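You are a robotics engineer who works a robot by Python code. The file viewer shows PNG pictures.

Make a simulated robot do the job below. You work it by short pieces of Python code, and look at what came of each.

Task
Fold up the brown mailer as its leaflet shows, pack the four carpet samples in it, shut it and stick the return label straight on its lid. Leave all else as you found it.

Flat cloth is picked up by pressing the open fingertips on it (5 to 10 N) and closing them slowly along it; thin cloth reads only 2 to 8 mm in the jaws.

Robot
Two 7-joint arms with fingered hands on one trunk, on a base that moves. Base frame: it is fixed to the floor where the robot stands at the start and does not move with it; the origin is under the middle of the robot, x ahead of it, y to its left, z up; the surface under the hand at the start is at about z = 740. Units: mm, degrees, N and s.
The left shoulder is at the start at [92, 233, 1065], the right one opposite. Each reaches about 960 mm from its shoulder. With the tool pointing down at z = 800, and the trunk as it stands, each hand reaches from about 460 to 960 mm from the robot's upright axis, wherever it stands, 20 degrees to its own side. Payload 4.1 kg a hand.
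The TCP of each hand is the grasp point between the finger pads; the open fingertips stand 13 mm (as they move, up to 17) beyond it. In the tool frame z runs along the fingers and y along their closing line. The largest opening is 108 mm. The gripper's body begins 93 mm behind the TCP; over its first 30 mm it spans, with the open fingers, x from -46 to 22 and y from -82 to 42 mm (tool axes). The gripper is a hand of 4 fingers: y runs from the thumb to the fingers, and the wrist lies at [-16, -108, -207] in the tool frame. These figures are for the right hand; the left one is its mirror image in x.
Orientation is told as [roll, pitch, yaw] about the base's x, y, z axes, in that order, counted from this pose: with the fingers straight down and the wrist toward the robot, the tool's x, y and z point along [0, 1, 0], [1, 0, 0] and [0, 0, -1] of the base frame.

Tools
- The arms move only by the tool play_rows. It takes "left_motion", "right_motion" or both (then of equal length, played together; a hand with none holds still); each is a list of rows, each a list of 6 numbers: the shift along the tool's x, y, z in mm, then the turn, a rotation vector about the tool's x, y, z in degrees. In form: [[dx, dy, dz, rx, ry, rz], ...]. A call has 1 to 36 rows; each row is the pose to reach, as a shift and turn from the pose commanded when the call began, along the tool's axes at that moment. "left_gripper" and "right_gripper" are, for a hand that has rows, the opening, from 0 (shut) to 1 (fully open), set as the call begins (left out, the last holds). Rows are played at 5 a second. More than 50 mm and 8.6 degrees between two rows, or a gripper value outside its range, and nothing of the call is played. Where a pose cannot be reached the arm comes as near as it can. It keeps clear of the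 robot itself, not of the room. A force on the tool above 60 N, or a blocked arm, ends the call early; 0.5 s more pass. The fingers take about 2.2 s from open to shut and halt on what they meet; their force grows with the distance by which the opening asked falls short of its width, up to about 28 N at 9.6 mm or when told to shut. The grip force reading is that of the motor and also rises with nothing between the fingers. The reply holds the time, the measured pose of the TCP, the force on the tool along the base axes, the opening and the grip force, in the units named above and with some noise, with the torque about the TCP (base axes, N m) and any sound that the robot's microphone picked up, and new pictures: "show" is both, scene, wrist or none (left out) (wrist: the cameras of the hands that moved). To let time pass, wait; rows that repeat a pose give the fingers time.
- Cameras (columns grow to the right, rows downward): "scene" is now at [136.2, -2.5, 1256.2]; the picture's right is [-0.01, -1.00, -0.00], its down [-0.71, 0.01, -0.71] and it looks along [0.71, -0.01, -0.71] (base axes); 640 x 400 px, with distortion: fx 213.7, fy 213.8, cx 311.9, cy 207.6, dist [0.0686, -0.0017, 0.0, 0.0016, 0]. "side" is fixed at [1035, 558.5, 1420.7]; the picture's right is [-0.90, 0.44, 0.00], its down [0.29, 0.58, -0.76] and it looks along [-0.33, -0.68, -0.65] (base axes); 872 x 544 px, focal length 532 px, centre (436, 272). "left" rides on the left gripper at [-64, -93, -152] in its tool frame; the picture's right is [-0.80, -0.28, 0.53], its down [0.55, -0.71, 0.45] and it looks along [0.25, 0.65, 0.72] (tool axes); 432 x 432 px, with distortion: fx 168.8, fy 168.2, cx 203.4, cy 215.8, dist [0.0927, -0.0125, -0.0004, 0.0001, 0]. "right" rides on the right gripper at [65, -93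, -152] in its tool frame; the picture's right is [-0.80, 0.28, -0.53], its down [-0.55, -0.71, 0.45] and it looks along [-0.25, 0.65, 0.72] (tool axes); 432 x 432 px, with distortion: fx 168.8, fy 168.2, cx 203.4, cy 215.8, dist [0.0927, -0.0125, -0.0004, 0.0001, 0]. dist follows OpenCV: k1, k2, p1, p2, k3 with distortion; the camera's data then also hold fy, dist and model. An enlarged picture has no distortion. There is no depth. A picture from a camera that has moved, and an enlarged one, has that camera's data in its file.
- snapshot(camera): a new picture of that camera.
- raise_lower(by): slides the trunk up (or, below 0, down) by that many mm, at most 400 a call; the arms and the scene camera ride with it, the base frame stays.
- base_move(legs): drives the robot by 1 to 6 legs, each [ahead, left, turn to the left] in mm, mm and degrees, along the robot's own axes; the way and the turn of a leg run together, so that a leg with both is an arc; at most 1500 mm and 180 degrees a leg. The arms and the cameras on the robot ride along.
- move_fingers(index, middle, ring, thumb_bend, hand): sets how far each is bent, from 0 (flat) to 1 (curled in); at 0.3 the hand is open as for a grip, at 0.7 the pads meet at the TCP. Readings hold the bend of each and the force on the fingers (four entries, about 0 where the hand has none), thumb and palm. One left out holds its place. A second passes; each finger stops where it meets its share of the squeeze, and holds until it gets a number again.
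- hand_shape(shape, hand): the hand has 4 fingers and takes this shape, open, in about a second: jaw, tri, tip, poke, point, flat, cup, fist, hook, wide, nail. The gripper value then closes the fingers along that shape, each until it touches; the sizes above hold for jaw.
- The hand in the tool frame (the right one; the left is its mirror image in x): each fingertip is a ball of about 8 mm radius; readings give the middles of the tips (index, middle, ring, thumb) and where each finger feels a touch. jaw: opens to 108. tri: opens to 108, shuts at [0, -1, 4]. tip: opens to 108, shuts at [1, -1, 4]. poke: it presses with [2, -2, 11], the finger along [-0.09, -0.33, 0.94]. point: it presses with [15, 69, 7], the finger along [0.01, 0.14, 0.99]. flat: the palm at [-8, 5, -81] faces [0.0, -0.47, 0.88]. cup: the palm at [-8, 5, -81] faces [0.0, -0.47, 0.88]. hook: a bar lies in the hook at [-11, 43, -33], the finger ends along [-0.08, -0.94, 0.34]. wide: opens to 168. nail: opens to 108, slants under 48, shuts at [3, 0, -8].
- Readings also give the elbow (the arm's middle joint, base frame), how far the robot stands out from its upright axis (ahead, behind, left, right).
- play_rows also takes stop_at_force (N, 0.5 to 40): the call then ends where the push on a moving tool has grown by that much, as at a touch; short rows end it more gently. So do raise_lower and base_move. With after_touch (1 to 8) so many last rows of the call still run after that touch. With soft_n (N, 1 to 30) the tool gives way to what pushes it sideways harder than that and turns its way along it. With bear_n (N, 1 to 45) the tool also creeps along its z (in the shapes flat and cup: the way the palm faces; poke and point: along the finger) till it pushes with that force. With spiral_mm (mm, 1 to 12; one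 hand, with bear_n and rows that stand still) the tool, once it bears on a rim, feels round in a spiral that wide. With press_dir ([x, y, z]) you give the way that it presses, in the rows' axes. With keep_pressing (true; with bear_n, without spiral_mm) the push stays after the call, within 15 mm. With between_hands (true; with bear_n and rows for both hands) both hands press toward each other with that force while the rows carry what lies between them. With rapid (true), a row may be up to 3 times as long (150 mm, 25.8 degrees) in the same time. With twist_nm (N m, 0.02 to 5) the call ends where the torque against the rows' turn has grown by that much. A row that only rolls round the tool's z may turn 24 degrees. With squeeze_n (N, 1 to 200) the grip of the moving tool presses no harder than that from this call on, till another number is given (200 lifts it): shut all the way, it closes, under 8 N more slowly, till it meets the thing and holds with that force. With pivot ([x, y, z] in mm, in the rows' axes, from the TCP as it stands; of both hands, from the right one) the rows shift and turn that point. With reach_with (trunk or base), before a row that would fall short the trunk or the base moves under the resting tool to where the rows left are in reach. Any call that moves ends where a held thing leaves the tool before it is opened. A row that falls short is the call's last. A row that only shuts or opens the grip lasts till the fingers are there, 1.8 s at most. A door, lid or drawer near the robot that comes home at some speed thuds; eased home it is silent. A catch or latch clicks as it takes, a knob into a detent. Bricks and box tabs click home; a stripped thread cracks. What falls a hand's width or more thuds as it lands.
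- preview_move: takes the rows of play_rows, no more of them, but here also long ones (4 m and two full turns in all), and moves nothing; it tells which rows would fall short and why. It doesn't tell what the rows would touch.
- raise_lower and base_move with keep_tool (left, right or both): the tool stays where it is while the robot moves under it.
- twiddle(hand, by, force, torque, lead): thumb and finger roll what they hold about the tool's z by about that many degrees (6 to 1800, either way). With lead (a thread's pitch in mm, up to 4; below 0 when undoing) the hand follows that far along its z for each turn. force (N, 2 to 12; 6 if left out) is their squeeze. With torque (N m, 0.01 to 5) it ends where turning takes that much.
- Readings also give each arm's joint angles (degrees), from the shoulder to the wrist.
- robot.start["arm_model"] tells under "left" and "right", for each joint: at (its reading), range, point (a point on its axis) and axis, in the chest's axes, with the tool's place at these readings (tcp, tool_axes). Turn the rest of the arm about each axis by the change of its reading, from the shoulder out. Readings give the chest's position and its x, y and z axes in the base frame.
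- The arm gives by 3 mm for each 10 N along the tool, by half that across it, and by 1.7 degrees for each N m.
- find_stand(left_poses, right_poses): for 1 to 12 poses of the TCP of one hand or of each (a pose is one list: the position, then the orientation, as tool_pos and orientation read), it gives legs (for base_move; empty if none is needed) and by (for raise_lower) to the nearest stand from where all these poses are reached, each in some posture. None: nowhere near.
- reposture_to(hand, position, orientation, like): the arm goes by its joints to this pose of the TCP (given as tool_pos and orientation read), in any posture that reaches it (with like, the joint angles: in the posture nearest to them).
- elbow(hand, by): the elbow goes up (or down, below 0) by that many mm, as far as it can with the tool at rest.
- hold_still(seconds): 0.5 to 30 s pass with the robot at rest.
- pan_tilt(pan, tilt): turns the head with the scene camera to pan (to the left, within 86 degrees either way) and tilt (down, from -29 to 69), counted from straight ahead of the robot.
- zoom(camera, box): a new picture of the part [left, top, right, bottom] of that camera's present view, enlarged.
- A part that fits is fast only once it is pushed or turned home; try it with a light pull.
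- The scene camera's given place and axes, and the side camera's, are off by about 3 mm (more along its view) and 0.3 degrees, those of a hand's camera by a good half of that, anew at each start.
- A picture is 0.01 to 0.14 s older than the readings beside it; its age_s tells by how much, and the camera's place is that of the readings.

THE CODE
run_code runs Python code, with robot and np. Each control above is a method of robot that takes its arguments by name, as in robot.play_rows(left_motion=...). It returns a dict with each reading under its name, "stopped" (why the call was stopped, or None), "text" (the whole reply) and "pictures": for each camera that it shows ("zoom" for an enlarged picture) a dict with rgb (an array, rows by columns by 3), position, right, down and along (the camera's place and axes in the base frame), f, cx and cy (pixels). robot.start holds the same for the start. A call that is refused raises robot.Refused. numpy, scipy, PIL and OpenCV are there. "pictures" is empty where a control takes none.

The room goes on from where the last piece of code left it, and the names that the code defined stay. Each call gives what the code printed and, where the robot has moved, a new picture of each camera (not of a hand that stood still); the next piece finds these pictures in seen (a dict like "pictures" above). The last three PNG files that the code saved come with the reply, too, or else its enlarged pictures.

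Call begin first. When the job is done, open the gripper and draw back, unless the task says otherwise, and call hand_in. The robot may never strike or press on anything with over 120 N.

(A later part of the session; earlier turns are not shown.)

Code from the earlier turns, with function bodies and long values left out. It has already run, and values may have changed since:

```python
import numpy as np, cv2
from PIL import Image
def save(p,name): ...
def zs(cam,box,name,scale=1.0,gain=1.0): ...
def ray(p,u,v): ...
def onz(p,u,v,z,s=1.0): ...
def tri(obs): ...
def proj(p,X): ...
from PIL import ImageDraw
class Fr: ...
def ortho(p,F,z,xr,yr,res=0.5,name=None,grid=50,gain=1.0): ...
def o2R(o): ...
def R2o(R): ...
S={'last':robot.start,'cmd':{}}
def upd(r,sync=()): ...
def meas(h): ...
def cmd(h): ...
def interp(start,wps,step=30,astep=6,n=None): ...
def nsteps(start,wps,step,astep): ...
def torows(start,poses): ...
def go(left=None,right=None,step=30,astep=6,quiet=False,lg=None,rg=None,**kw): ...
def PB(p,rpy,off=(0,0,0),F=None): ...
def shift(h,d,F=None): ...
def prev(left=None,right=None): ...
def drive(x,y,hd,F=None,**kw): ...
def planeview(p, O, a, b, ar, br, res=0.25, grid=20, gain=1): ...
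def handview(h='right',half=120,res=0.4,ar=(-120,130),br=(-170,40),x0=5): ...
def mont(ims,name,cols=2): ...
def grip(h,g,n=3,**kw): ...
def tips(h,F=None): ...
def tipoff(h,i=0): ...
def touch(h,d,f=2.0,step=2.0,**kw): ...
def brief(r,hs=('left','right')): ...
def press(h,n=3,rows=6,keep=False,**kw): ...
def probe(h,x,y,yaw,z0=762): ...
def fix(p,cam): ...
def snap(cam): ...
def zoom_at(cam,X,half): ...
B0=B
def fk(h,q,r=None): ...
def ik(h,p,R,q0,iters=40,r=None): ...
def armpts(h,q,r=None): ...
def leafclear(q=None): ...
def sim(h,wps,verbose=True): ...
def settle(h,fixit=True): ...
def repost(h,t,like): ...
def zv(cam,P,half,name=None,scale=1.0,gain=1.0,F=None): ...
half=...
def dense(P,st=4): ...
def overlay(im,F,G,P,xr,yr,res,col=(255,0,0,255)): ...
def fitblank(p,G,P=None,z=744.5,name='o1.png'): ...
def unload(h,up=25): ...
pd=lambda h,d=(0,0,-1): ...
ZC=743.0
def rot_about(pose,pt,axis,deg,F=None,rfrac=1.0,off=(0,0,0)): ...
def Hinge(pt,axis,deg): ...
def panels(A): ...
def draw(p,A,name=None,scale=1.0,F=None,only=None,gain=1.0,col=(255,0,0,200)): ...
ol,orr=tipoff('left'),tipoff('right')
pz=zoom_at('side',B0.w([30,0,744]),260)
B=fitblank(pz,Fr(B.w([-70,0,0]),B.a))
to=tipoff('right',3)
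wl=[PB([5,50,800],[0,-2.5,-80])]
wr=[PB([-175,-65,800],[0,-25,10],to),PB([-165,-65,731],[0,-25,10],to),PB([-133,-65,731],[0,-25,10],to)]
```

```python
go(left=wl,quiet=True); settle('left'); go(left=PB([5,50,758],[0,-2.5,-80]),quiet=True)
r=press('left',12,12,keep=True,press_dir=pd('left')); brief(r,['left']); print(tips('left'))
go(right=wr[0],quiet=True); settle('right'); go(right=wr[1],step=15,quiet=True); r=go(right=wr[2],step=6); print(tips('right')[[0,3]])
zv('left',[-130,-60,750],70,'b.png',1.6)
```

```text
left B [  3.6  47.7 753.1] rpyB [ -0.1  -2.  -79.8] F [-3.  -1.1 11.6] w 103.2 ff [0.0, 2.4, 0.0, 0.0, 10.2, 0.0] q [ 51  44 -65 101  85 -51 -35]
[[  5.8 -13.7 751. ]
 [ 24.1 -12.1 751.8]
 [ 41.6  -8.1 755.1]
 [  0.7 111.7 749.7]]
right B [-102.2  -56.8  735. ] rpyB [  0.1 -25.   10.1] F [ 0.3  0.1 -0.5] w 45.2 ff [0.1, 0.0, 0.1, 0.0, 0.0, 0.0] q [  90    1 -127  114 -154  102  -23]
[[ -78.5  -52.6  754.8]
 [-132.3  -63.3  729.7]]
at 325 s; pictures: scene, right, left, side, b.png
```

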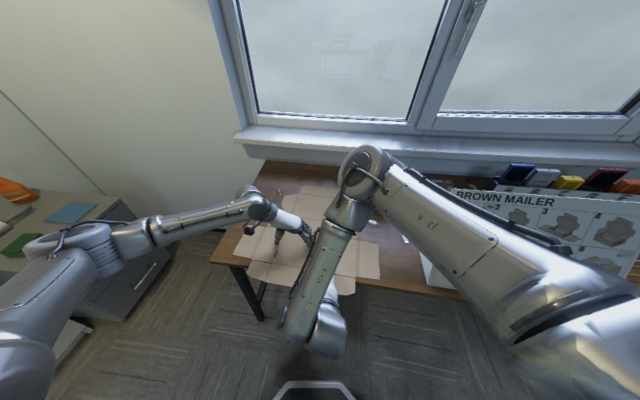

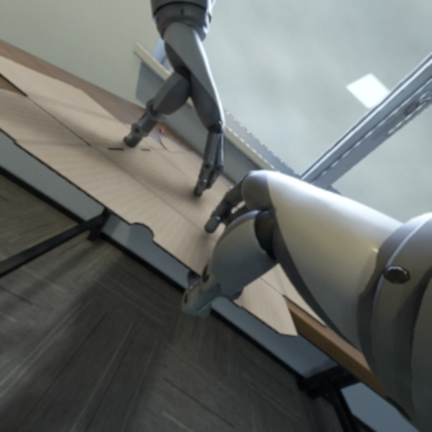

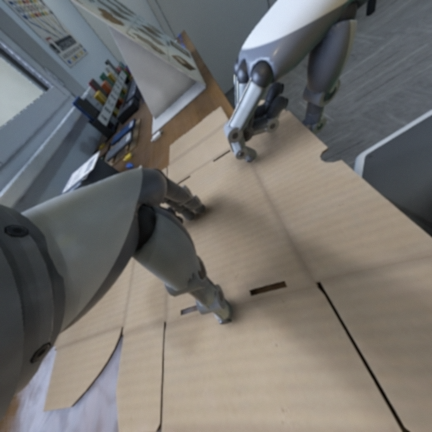

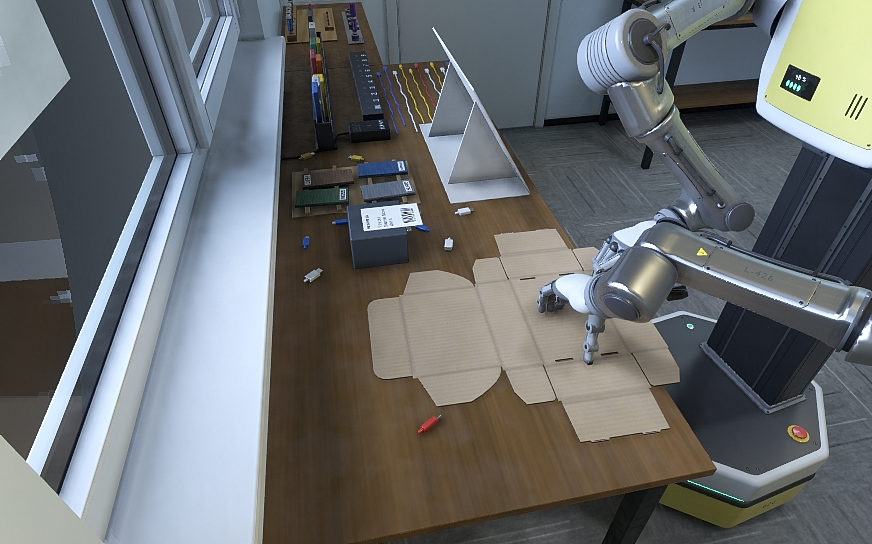

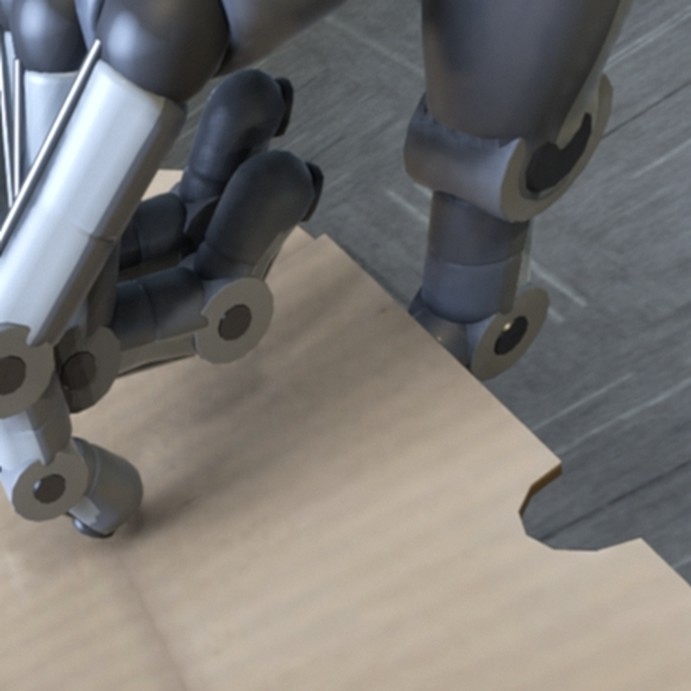

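```python
def fw(th,r=57,d=9,y=-65):
    m=np.radians(th); return [-75-r*np.cos(m)-d*np.sin(m),y,ZC+r*np.sin(m)-d*np.cos(m)]
def mf(h,t=0.8):
    r=upd(robot.hold_still(seconds=t)); return np.array(r[h+'_mean force'])@B.R
last=0
for th in (10,20,35,50,65,80,95):
    wps=[PB(fw(a),[0,-25+np.clip((a-20)/70,0,1)*20,10],to) for a in np.linspace(last,th,5)[1:]]; last=th
    go(right=wps,quiet=True); f=mf('right'); print(th,tips('right')[3],np.round(f,2),S['last']['right_finger forces'])
pl=snap('left'); draw(pl,{'f':95},'b.png',2)
```

```text
10 [-133.6  -61.4  741.4] [-0.2 -0.3 -2.2] [0.1, 0.1, 0.1, 0.0, 2.0, 0.0]
20 [-132.1  -62.8  752. ] [-0.9 -0.8 -3.9] [0.0, 0.0, 0.0, 0.1, 4.2, 0.1]
35 [-126.9  -64.7  766.3] [-2.6 -1.2 -4. ] [0.1, 0.1, 0.1, 0.0, 4.6, 0.0]
50 [-119.4  -60.4  779.9] [-2.  -2.  -4.5] [0.0, 0.0, 0.0, 0.0, 4.3, 0.0]
65 [-108.3  -61.2  789.6] [-2.7 -2.4 -3.9] [0.0, 0.0, 0.0, 0.0, 4.5, 0.0]
80 [-92.3 -60.6 797. ] [-2.2 -1.3 -2.4] [0.1, 0.0, 0.0, 0.0, 2.7, 0.0]
95 [-79.5 -62.4 797.9] [-2.4 -1.4 -1.2] [0.0, 0.0, 0.1, 0.0, 2.6, 0.1]
at 340 s; pictures: scene, right, left, side, b.png
```

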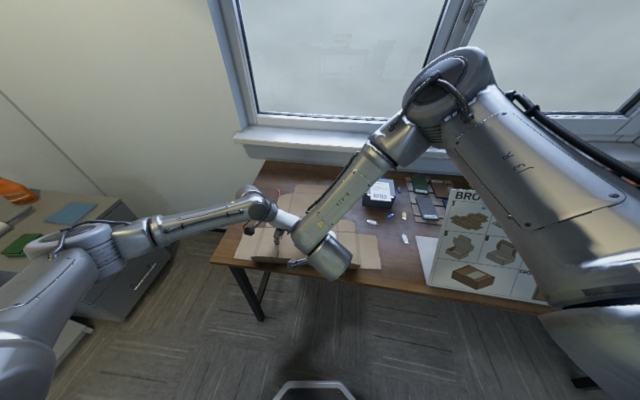

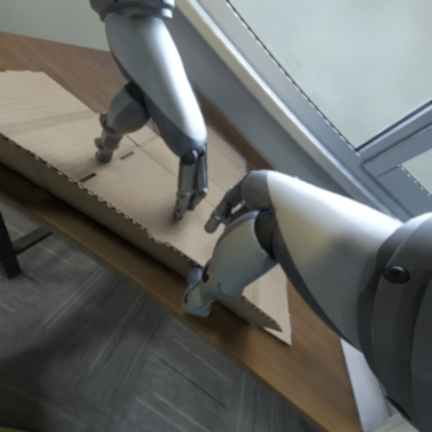

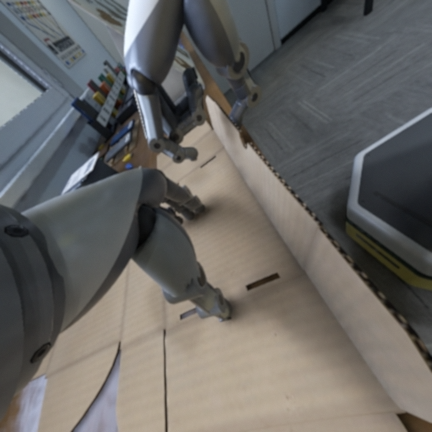

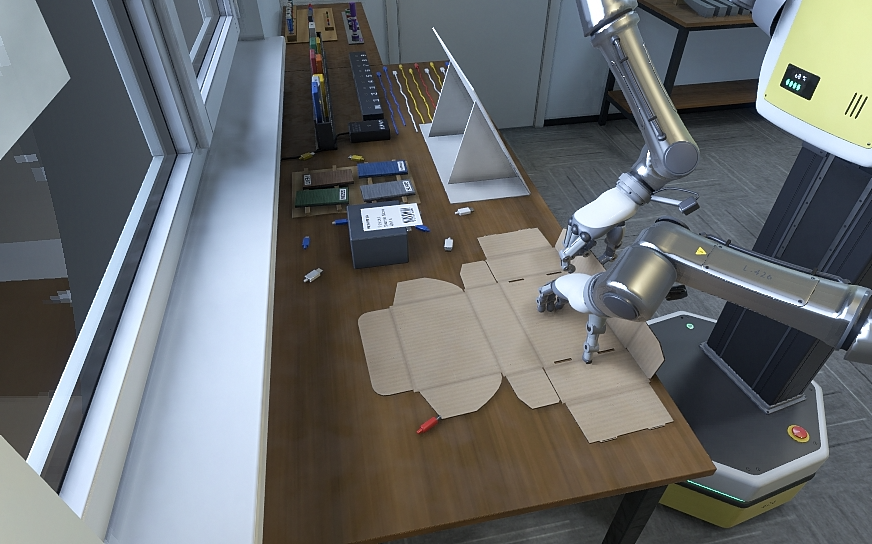

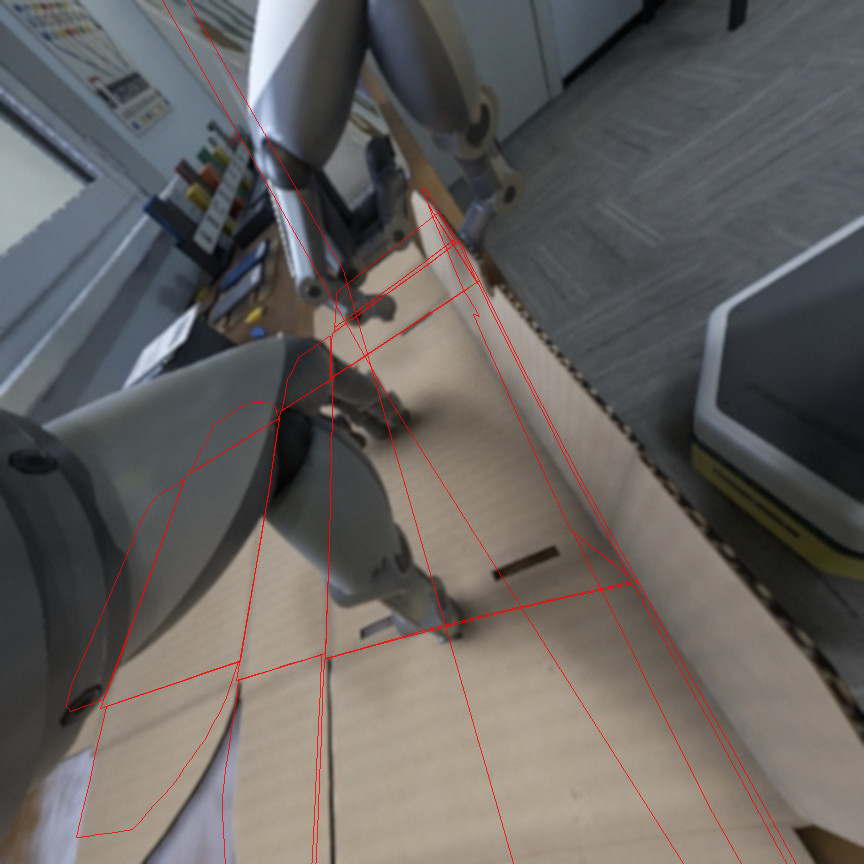

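```python
go(right=[PB(fw(60),[0,-5,10],to),PB([-150,-100,840],[0,-5,10],to),PB([-130,-230,900],[0,0,10],to)],step=12,quiet=True)
OUT2=np.array([p for p in half if p[0]>-76]+[(x,-y) for x,y in half[::-1] if x>-76],float)
pz=zoom_at('side',B0.w([30,0,744]),260); B=fitblank(pz,Fr(B.w([10,0,0]),B.a+6),OUT2)
def draw(p,A,name=None,scale=1.0,F=None,only=None,gain=1.0,col=(255,0,0,200)):
    F=F or B
    im=Image.fromarray(np.clip(p['rgb']*float(gain),0,255).astype(np.uint8))
    if scale!=1: im=im.resize((int(im.width*scale),int(im.height*scale)),Image.LANCZOS)
    d=ImageDraw.Draw(im,'RGBA')
    for n,Q in panels(A).items():
        if only and n not in only: continue
        Q=np.vstack([Q,Q[:1]]); Q=np.concatenate([np.linspace(a,b,8) for a,b in zip(Q[:-1],Q[1:])])
        Wd=F.w(Q); v=Wd-p['position']; ok=(v@np.array(p['along']))>0.45*np.linalg.norm(v,axis=1)
        uv=(proj(p,Wd)+.5)*scale-.5
        for i in range(len(uv)-1):
            if ok[i] and ok[i+1]: d.line([tuple(uv[i]),tuple(uv[i+1])],fill=col,width=1)
    if name: im.save(name)
    return im
pl=snap('left'); draw(pl,{'f':60},'b.png',2); draw(pz,{'f':60},'a.png',1.4)
```

```text
blank in B0 [-55.6 -43.4  10.2] 0.84
at 349 s; pictures: scene, right, side, o1.png, b.png, a.png
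```

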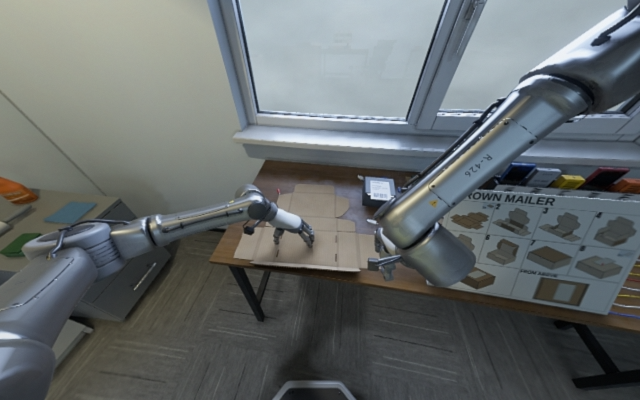

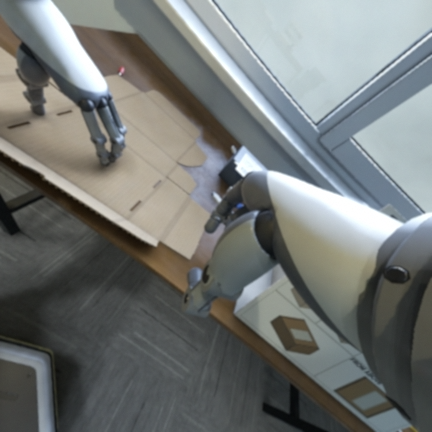

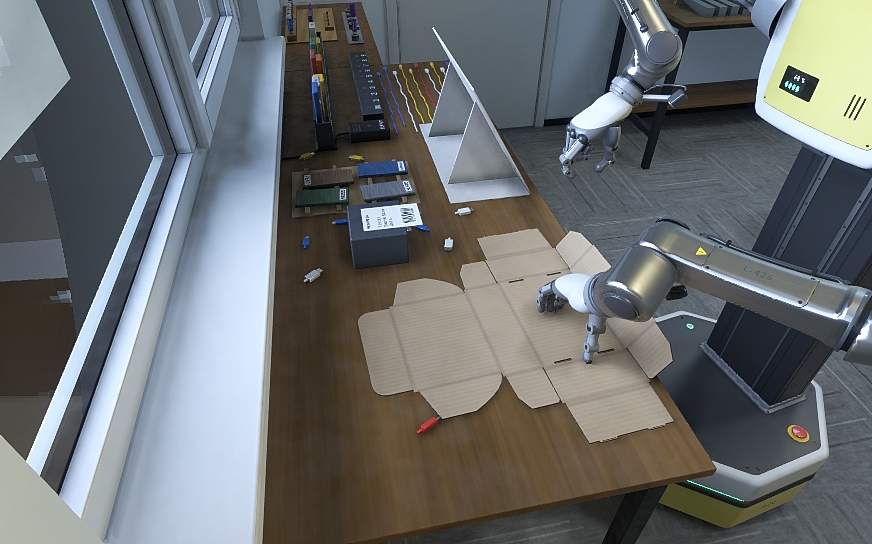

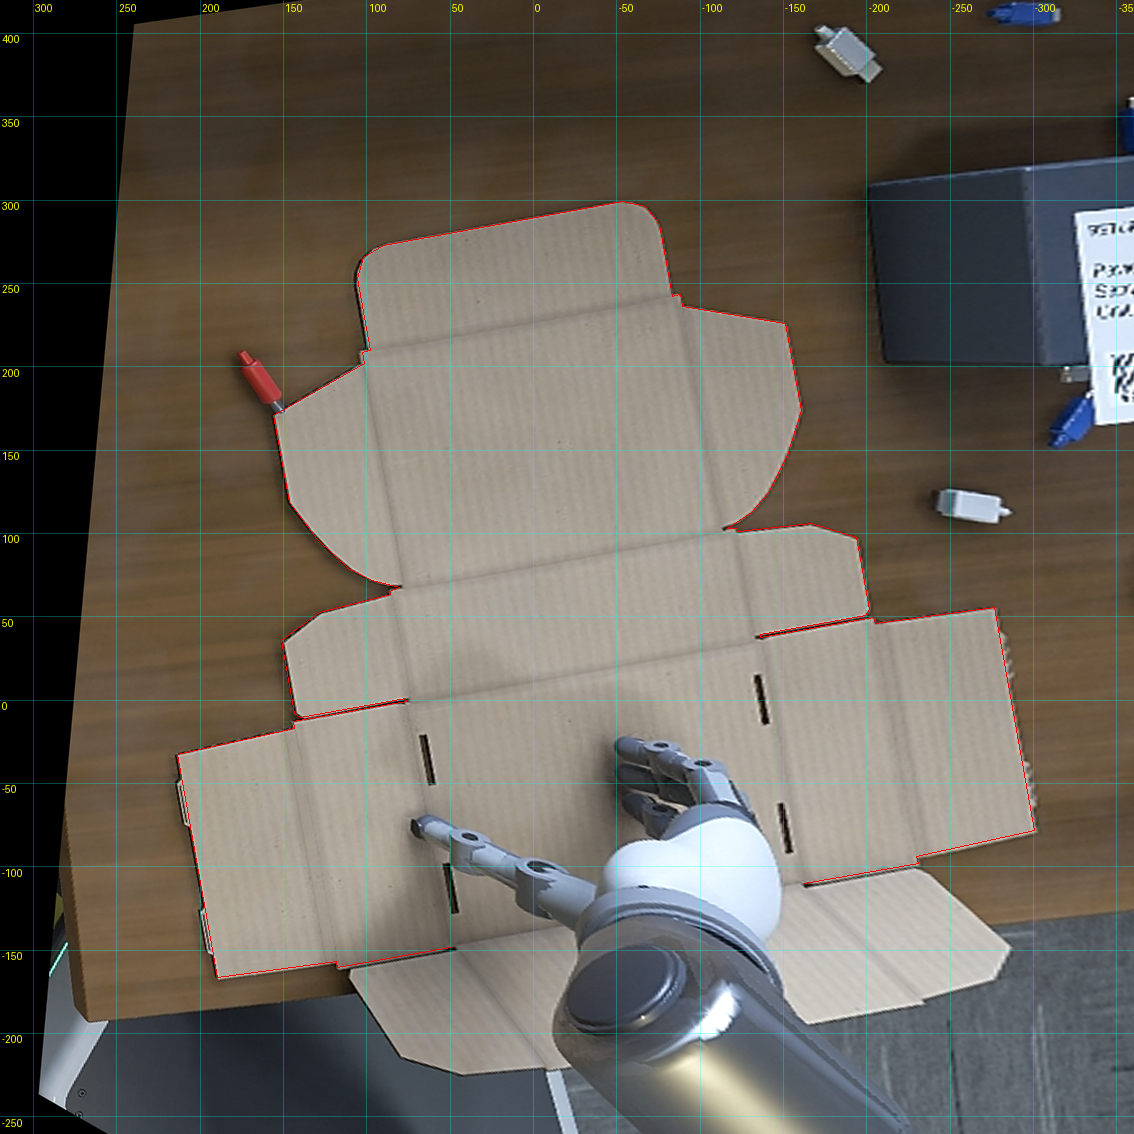

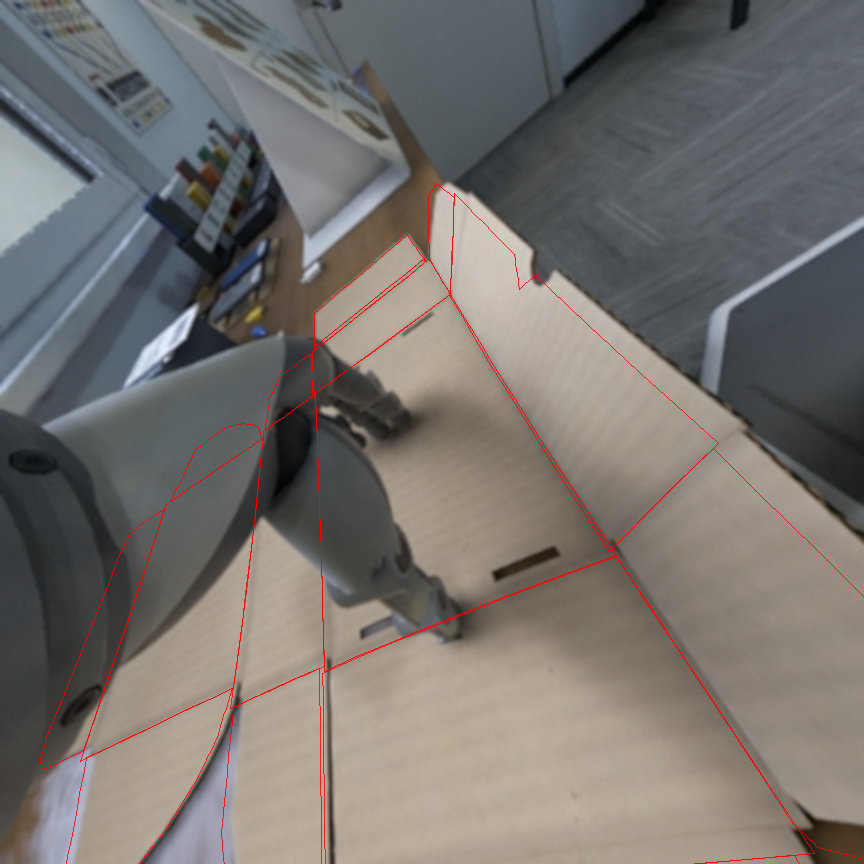

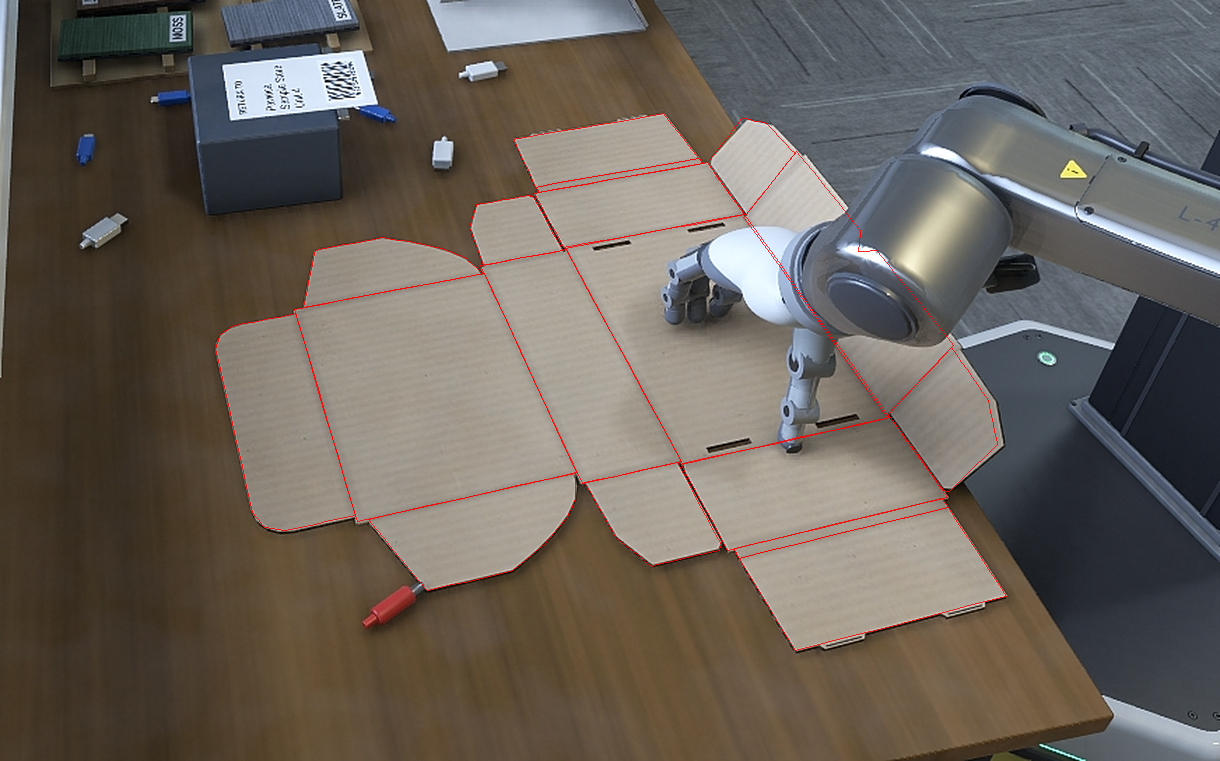

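```python
upd(robot.hand_shape(shape='jaw',hand='right')); grip('right',0.3,10); print(S['last']['right_fingertips'])
def onwall(r,th=55,y=-30): m=np.radians(th); return [-75-r*np.cos(m),y,ZC+r*np.sin(m)]
wr=[PB(onwall(110),[0,-35,0]),PB(onwall(50),[0,-35,0])]
sim('right',wr); t=prev(right=wr); print(t)
if t.startswith('every'):
    go(right=wr[0],quiet=True); settle('right'); r=go(right=wr[1],step=10); print(tips('right'))
    zv('left',onwall(50),70,'b.png',1.6)
```

```text
[[7.8, 24.2, 5.1], [-9.6, 23.7, 4.6], [-27.2, 24.2, 1.3], [-2.0, -25.7, 3.4]]
sim right q [ 101  -11 -132  111 -139  104  -10] err 5.9 0.7 leaf 280
every row is in reach
right fingertips at the last pose, as now bent (base frame): [[462.0, 49.0, 792.0], [458.0, 32.0, 792.0], [453.0, 15.0, 795.0], [419.0, 47.0, 765.0]]
right B [-100.4  -29.   786.3] rpyB [ -0.2 -35.2   0.1] F [-0.7 -1.3  0.4] w 31.4 ff [0.0, 0.1, 0.1, 0.1, 0.1, 0.0] q [  93   -1 -124  113 -150  113  -23]
[[ -77.7  -21.1  796.1]
 [ -79.4  -39.   796.3]
 [ -79.9  -56.1  799.3]
 [-119.4  -31.   768.7]]
at 361 s; pictures: scene, right, side, b.png
```

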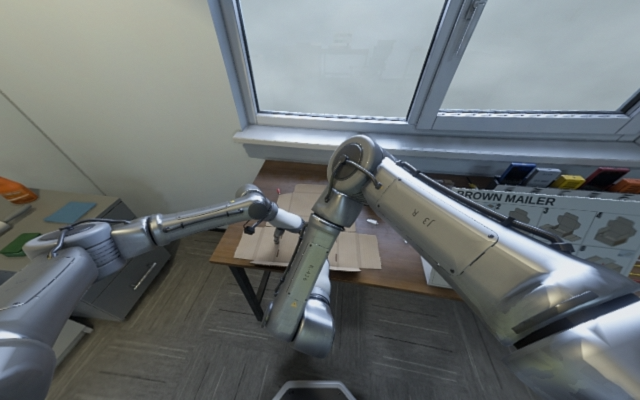

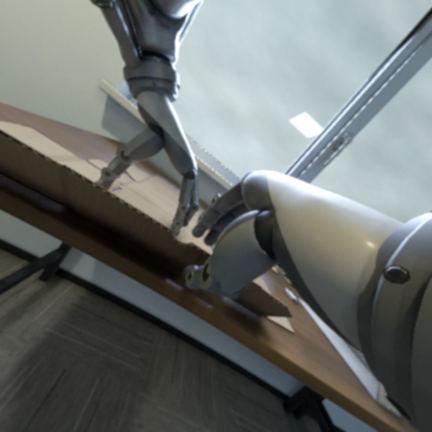

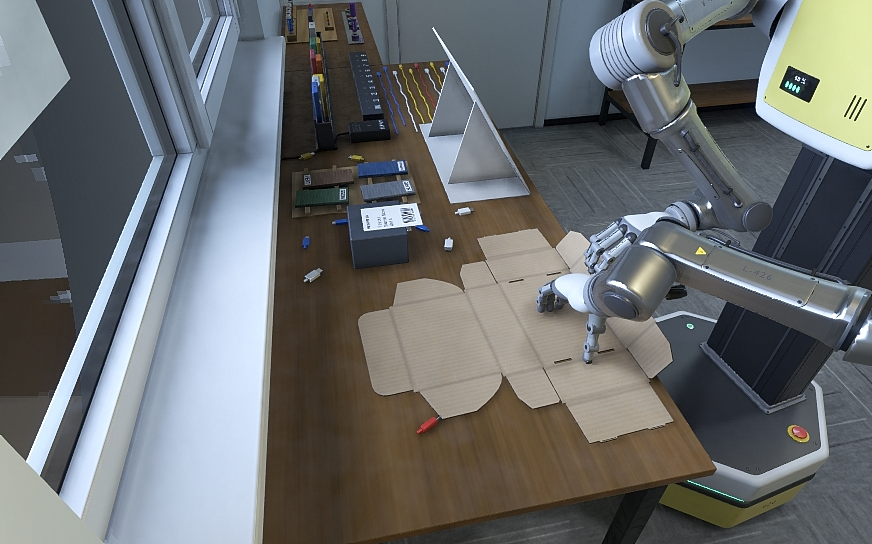

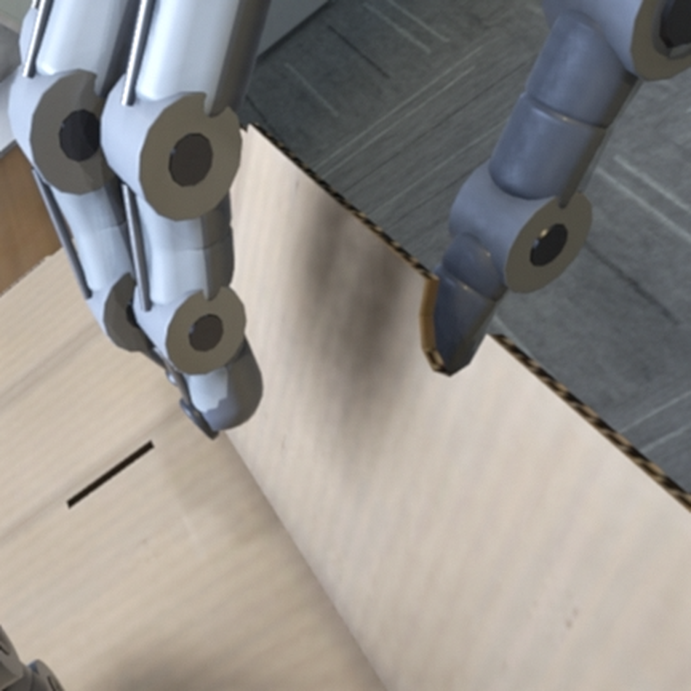

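```python
go(right=PB(onwall(46),[0,-35,0]),quiet=True)
r=grip('right',0.0,10,squeeze_n=15); brief(r); print(r['right_fingertips'])
unload('left',50); brief(S['last'])
zv('left',onwall(50),70,'b.png',1.6)
```

```text
left B [ -1.7  50.6 754.2] rpyB [  0.2  -1.7 -85.8] F [ 0.3  1.6 12.1] w 100.7 ff [0.1, 3.0, 0.0, 0.1, 9.2, 0.1] q [ 51  43 -65 101  85 -52 -35]
right B [-99.8 -29.7 782.1] rpyB [ -0.1 -35.1   0.3] F [-1.6 -1.6  0.5] w 0.2 ff [7.7, 1.6, 4.0, 0.0, 13.8, 0.1] q [  93   -2 -124  113 -150  112  -23]
[[7.9, 4.0, 4.0], [-10.3, 4.1, 3.4], [-27.8, 2.2, 0.4], [0.5, -11.3, 3.1]]
left B [ -4.3  51.1 799.7] rpyB [ -0.2  -2.8 -85.8] F [ 0.6  0.4 -0.6] w 105.3 ff [0.1, 0.0, 0.1, 0.0, 0.0, 0.0] q [ 53  46 -62 105  87 -54 -32]
right B [-99.3 -29.4 781.7] rpyB [ -0.1 -35.1   0.2] F [-0.6  0.6  0.1] w 0.8 ff [7.9, 1.7, 3.2, 0.0, 13.0, 0.1] q [  93   -2 -124  113 -150  112  -23]
at 370 s; pictures: scene, right, left, side, b.png
```

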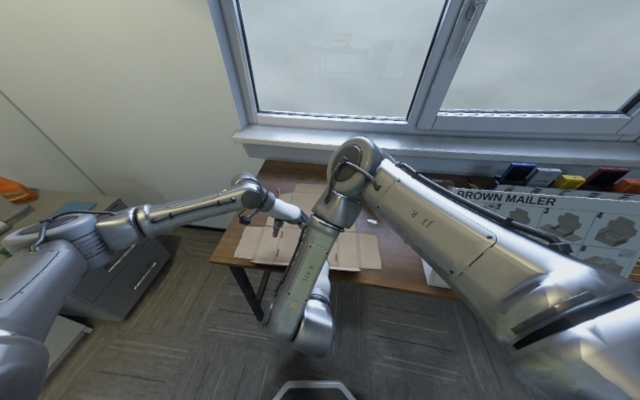

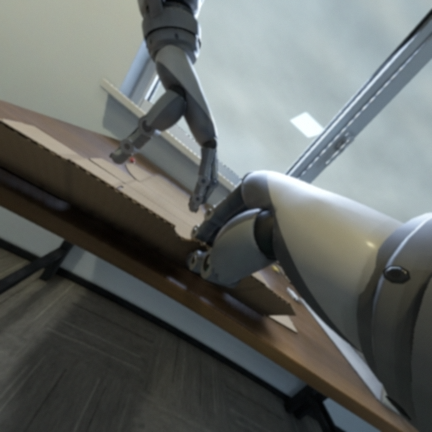

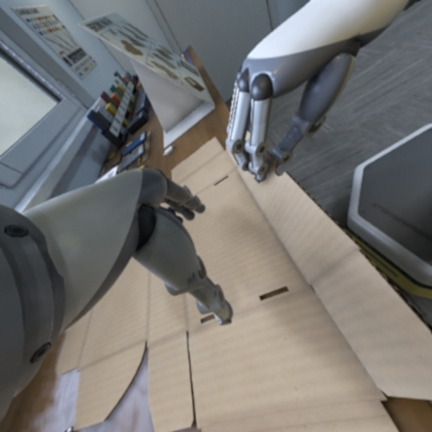

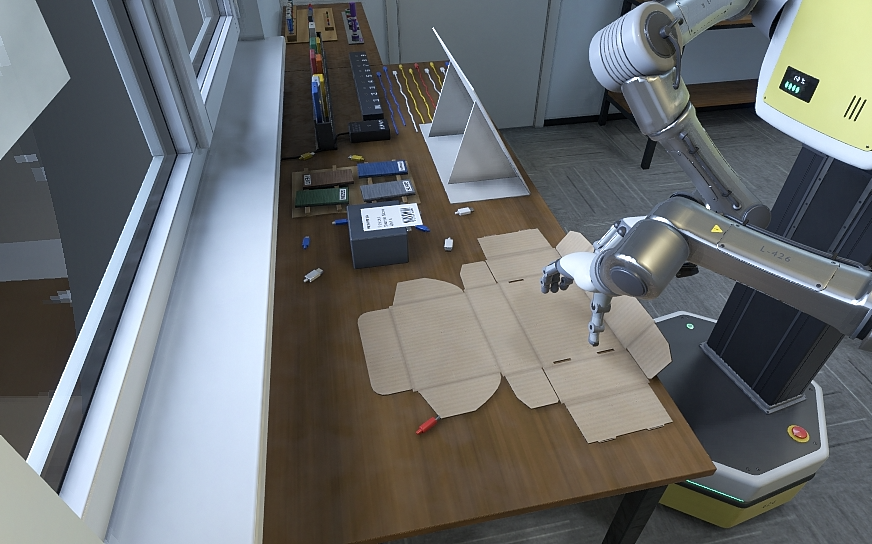

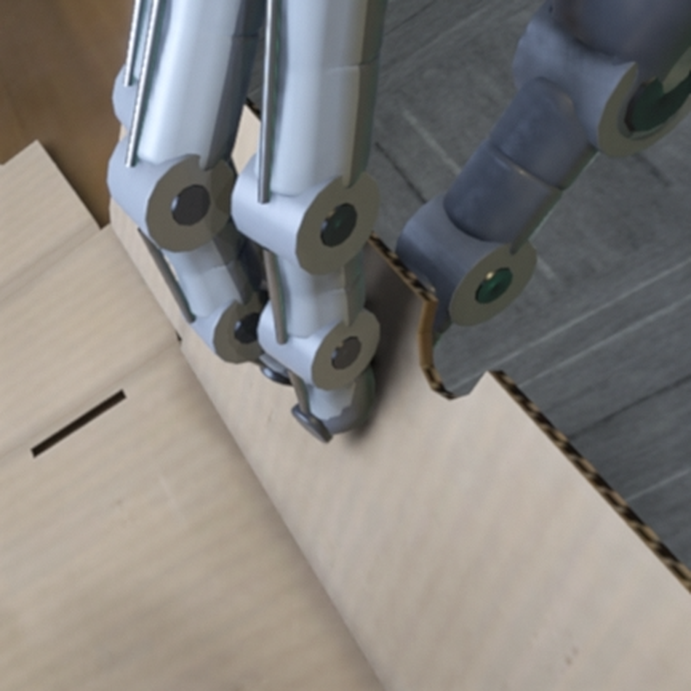

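```python
def carry(pose,F,G):
    p,R=pose; return (G.w(F.l(p)),G.R@F.R.T@R)
Bm=Fr(B.w([-7,0,0]),B.a); Bn=Fr(B0.w([-62,-43,0]),B0.a+5.3)
r=go(right=[carry(cmd('right'),B,Bm),carry(cmd('right'),B,Bn)],step=4,astep=1)
B=Bn
go(left=[shift('left',[0,30,30]),PB([105,10,800],[0,-1,-85])],quiet=True); settle('left')
pz=zoom_at('side',B0.w([30,0,744]),260); B=fitblank(pz,B,OUT2)
```

```text
right B [-107.9  -19.2  781.1] rpyB [ -0.2 -35.4  -4.8] F [-0.6  0.1  0.7] w 0.8 ff [7.5, 2.4, 2.9, 0.1, 13.0, 0.1] q [  91   -2 -120  110 -147  116  -24]
blank in B0 [-58.6 -45.3   4.9] 2.18
at 377 s; pictures: scene, right, left, side, o1.png
```

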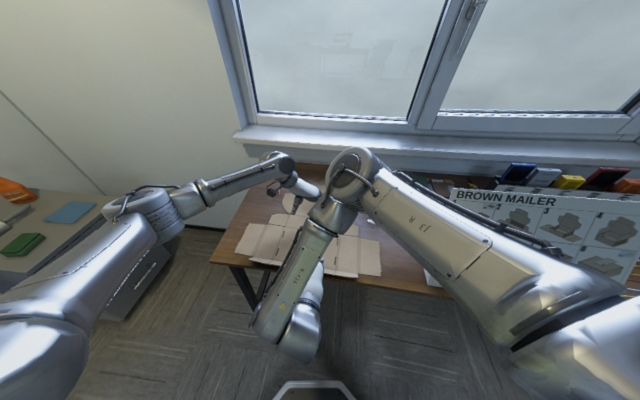

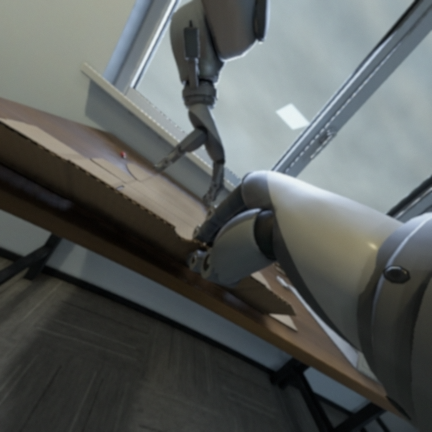

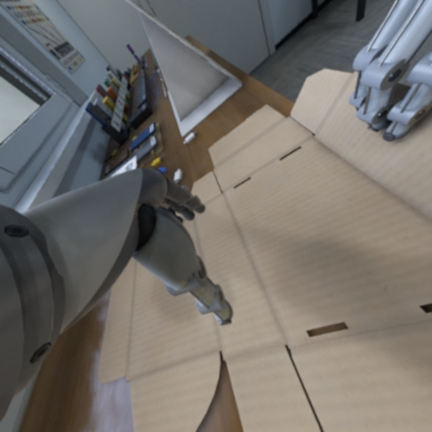

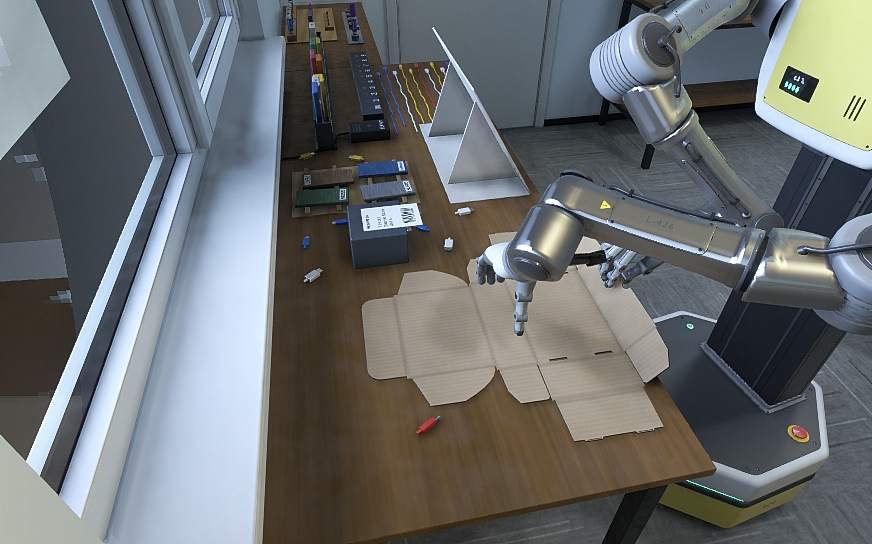

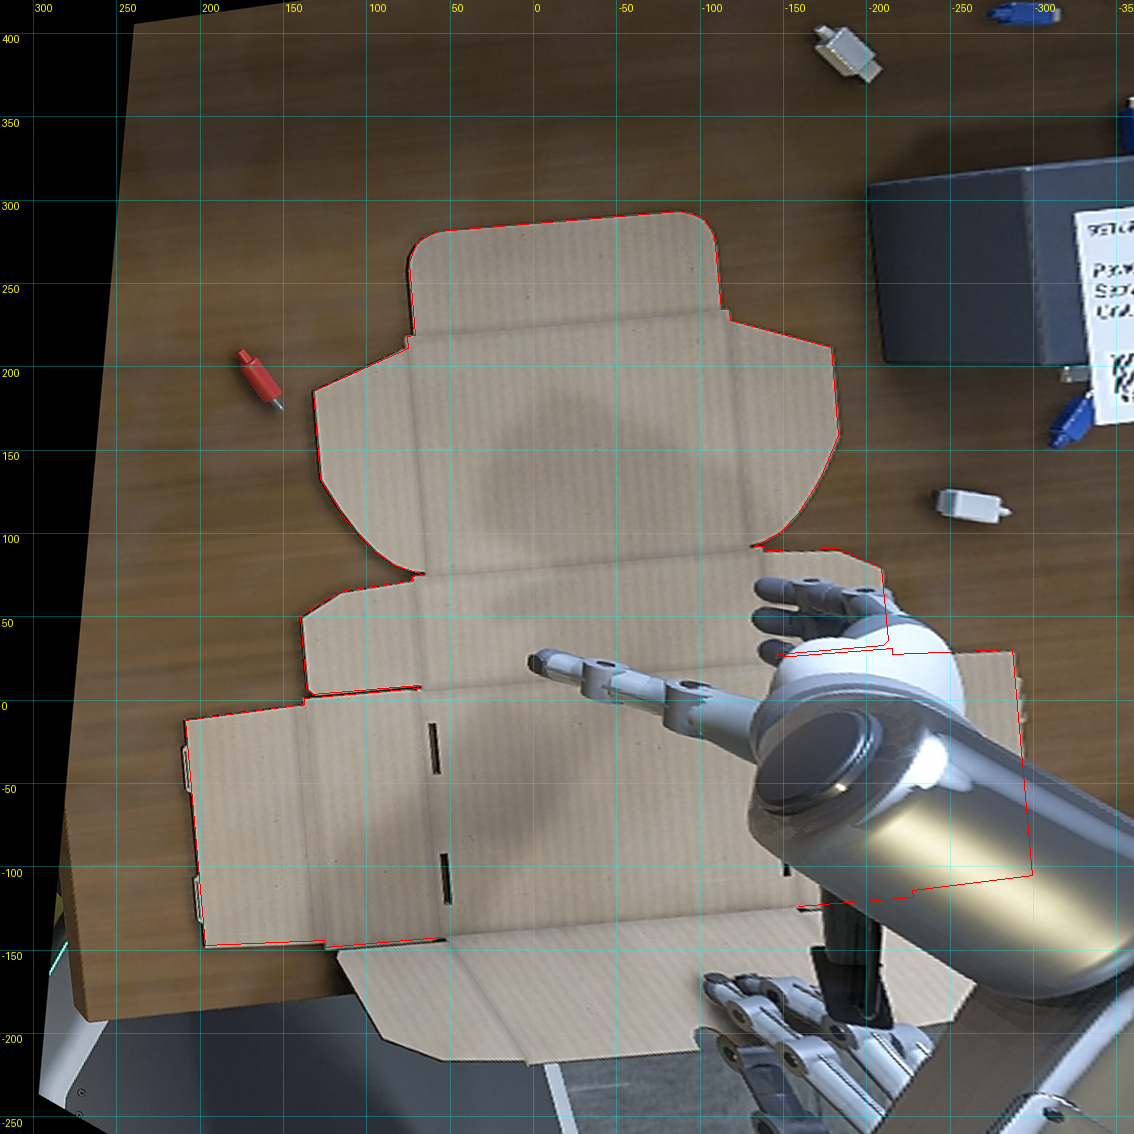

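```python
wl=[PB([118,15,790],[0,-0.7,-112])]; sim('left',wl)
st=cmd('right'); arc=[rot_about(st,[74,0,ZC],[0,1,0],a) for a in np.arange(2,58.1,2)]; sim('right',arc); print(prev(right=arc))
go(left=wl,quiet=True); settle('left'); go(left=PB([118,15,758],[0,-0.7,-112]),quiet=True)
r=press('left',18,12,keep=True,press_dir=pd('left')); brief(r); print(tips('left'))
for i0,i1 in ((0,5),(5,10),(10,16)):
    go(right=arc[i0:i1],quiet=True); f=mf('right'); print(i1*2,np.round(f,2),S['last']['right_finger forces'],np.array(S['last']['left_force'])@B.R)
```

```text
sim left q [ 71  15 -58  41 105 -83 -90] err 0.2 0.0 leaf 999
sim right q [ 98  37 -99  88 -90  65 -99] err 0.4 0.1 leaf 293
every row is in reach
right fingertips at the last pose, as now bent (base frame): [[548.0, 28.0, 910.0], [545.0, 11.0, 910.0], [540.0, -6.0, 914.0], [534.0, 26.0, 916.0]]
left B [118.5  14.5 752.8] rpyB [   0.7   -1.8 -112.5] F [-1.2  4.1 18.8] w 103.2 ff [0.0, 16.7, 0.0, 0.0, 2.0, 0.1] q [ 70   9 -56  30 102 -84 -98]
right B [-102.   -27.8  780.7] rpyB [ -0.2 -35.5   0.4] F [ 0.9 -0.2  0.4] w 1.6 ff [8.1, 2.7, 2.1, 0.0, 12.8, 0.0] q [  90   -2 -121  109 -147  116  -24]
[[ 87.3 -38.3 750.4]
 [104.4 -46.3 751.4]
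 [120.4 -52.8 755. ]
 [150.   67.7 749.7]]
10 [ 1.4 -2.2 -1.5] [8.3, 2.7, 1.8, 0.1, 12.7, 0.0] [-0.7  4.1 18.9]
20 [ 2.4 -3.7 -3. ] [8.0, 2.9, 1.8, 0.0, 11.5, 0.1] [-0.6  5.4 19. ]
32 [ 1.8 -1.3 -4.4] [8.8, 2.6, 1.5, 0.1, 11.4, 0.1] [-1.6  4.9 19. ]
at 393 s; pictures: scene, right, left, side
```

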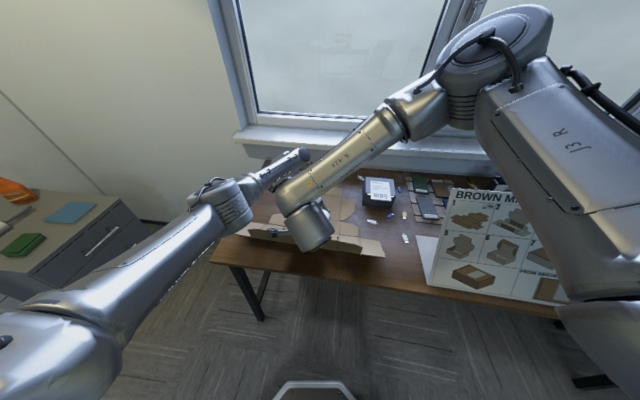

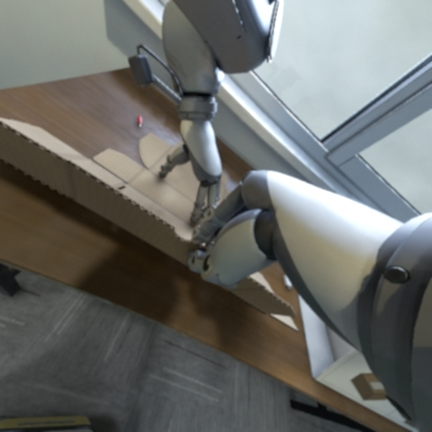

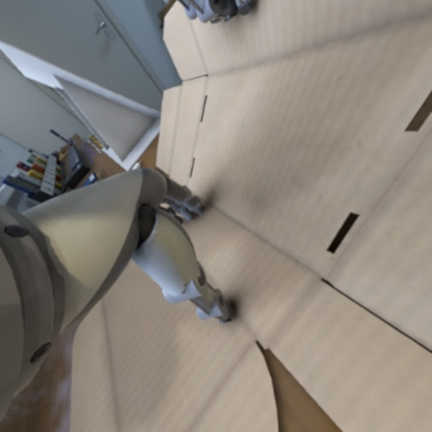

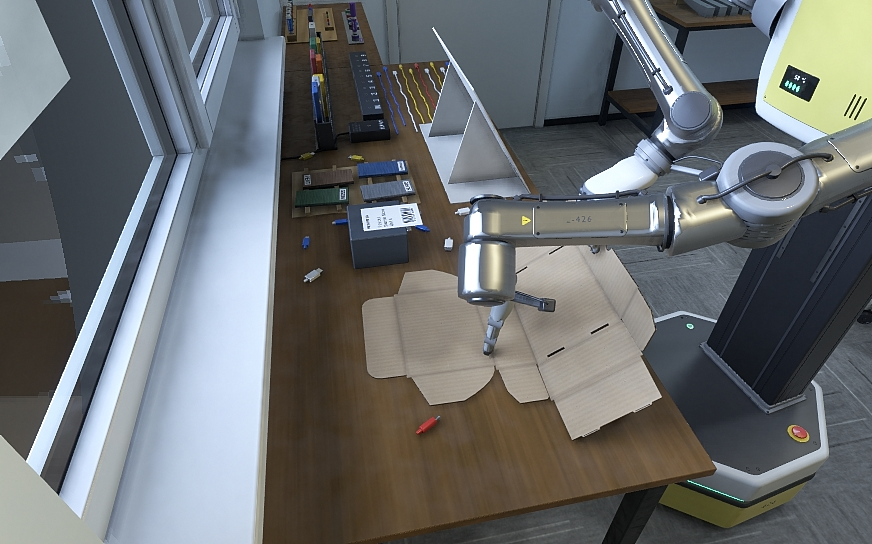

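```python
L=B.l(armpts('left',S['last']['left_joint angles'])); print(L[4:])
for th in (45,52,58):
    M=Hinge([74,0,ZC],[0,1,0],th); P=panels({'f':55}); Q=np.vstack([dense(np.vstack([P[k],P[k][:1]]),10) for k in ('f','eFL','sL','iL')]); Q=Q@M[:3,:3].T+M[:3,3]
    d=np.linalg.norm(Q[:,None]-L[None],axis=2).min(0); print(th,d[4:].round())
    q,_,_=ik('right',*rot_about(st,[74,0,ZC],[0,1,0],th),S['last']['right_joint angles']); Rr=B.l(armpts('right',q)); print(np.linalg.norm(Rr[:,None]-L[None],axis=2).min())
```

```text
[[-153.   149.3 1066.5]
 [-153.   149.3 1066.5]
 [-112.4  144.8 1053.3]
 [ -71.7  140.4 1040. ]
 [ -31.1  136.  1026.7]
 [   9.6  131.6 1013.5]
 [  50.2  127.1 1000.2]
 [  90.8  122.7  987. ]
 [ 131.5  118.3  973.7]
 [ 172.1  113.9  960.4]
 [ 165.1   83.3  985.3]
 [ 179.1  144.4  935.6]
 [ 159.4   81.9  917.5]
 [  91.3  129.2  904.9]
 [ 144.9   48.9  885.5]]
45 [206. 206. 171. 140. 117. 106. 112. 132. 162. 196. 197. 200. 178. 110. 161.]
108.82157908381937
52 [214. 214. 176. 141. 111.  93.  92. 109. 138. 173. 173. 178. 156.  90. 147.]
113.9402107989118
58 [223. 223. 184. 147. 113.  87.  78.  90. 118. 153. 153. 159. 137.  74. 130.]
120.15714541028449
at 393 s; pictures: none, as the robot has not moved
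```

```python
for i0,i1 in ((16,22),(22,28)):
    go(right=arc[i0:i1],quiet=True); f=mf('right'); m=np.radians(i1*2+12); print(i1*2,np.round(f,2),'tang',round(f@[np.sin(m),0,np.cos(m)],2))
for k in range(3):
    f=mf('right',2); print(np.round(f,2),'tang',round(f@[np.sin(m),0,np.cos(m)],2))
for i in (25,22,19,17):
    go(right=arc[i],step=6,astep=2,quiet=True); f=mf('right'); m=np.radians(i*2+2+12); print(i*2+2,np.round(f,2),'tang',round(f@[np.sin(m),0,np.cos(m)],2))
```

```text
44 [ 1.7 -1.4 -4.7] tang -1.24
56 [ 1.3  0.8 -6. ] tang -1.08
[ 1.4  0.7 -5.5] tang -0.79
[ 1.4  0.7 -5.7] tang -0.82
[ 1.6  0.5 -5.6] tang -0.63
52 [ 1.  -2.4 -3.3] tang -0.56
46 [ 1.  -0.4 -2.1] tang -0.24
40 [ 0.6  0.1 -1.5] tang -0.46
36 [ 0.8 -3.1 -1.5] tang -0.44
at 415 s; pictures: scene, right, side
```

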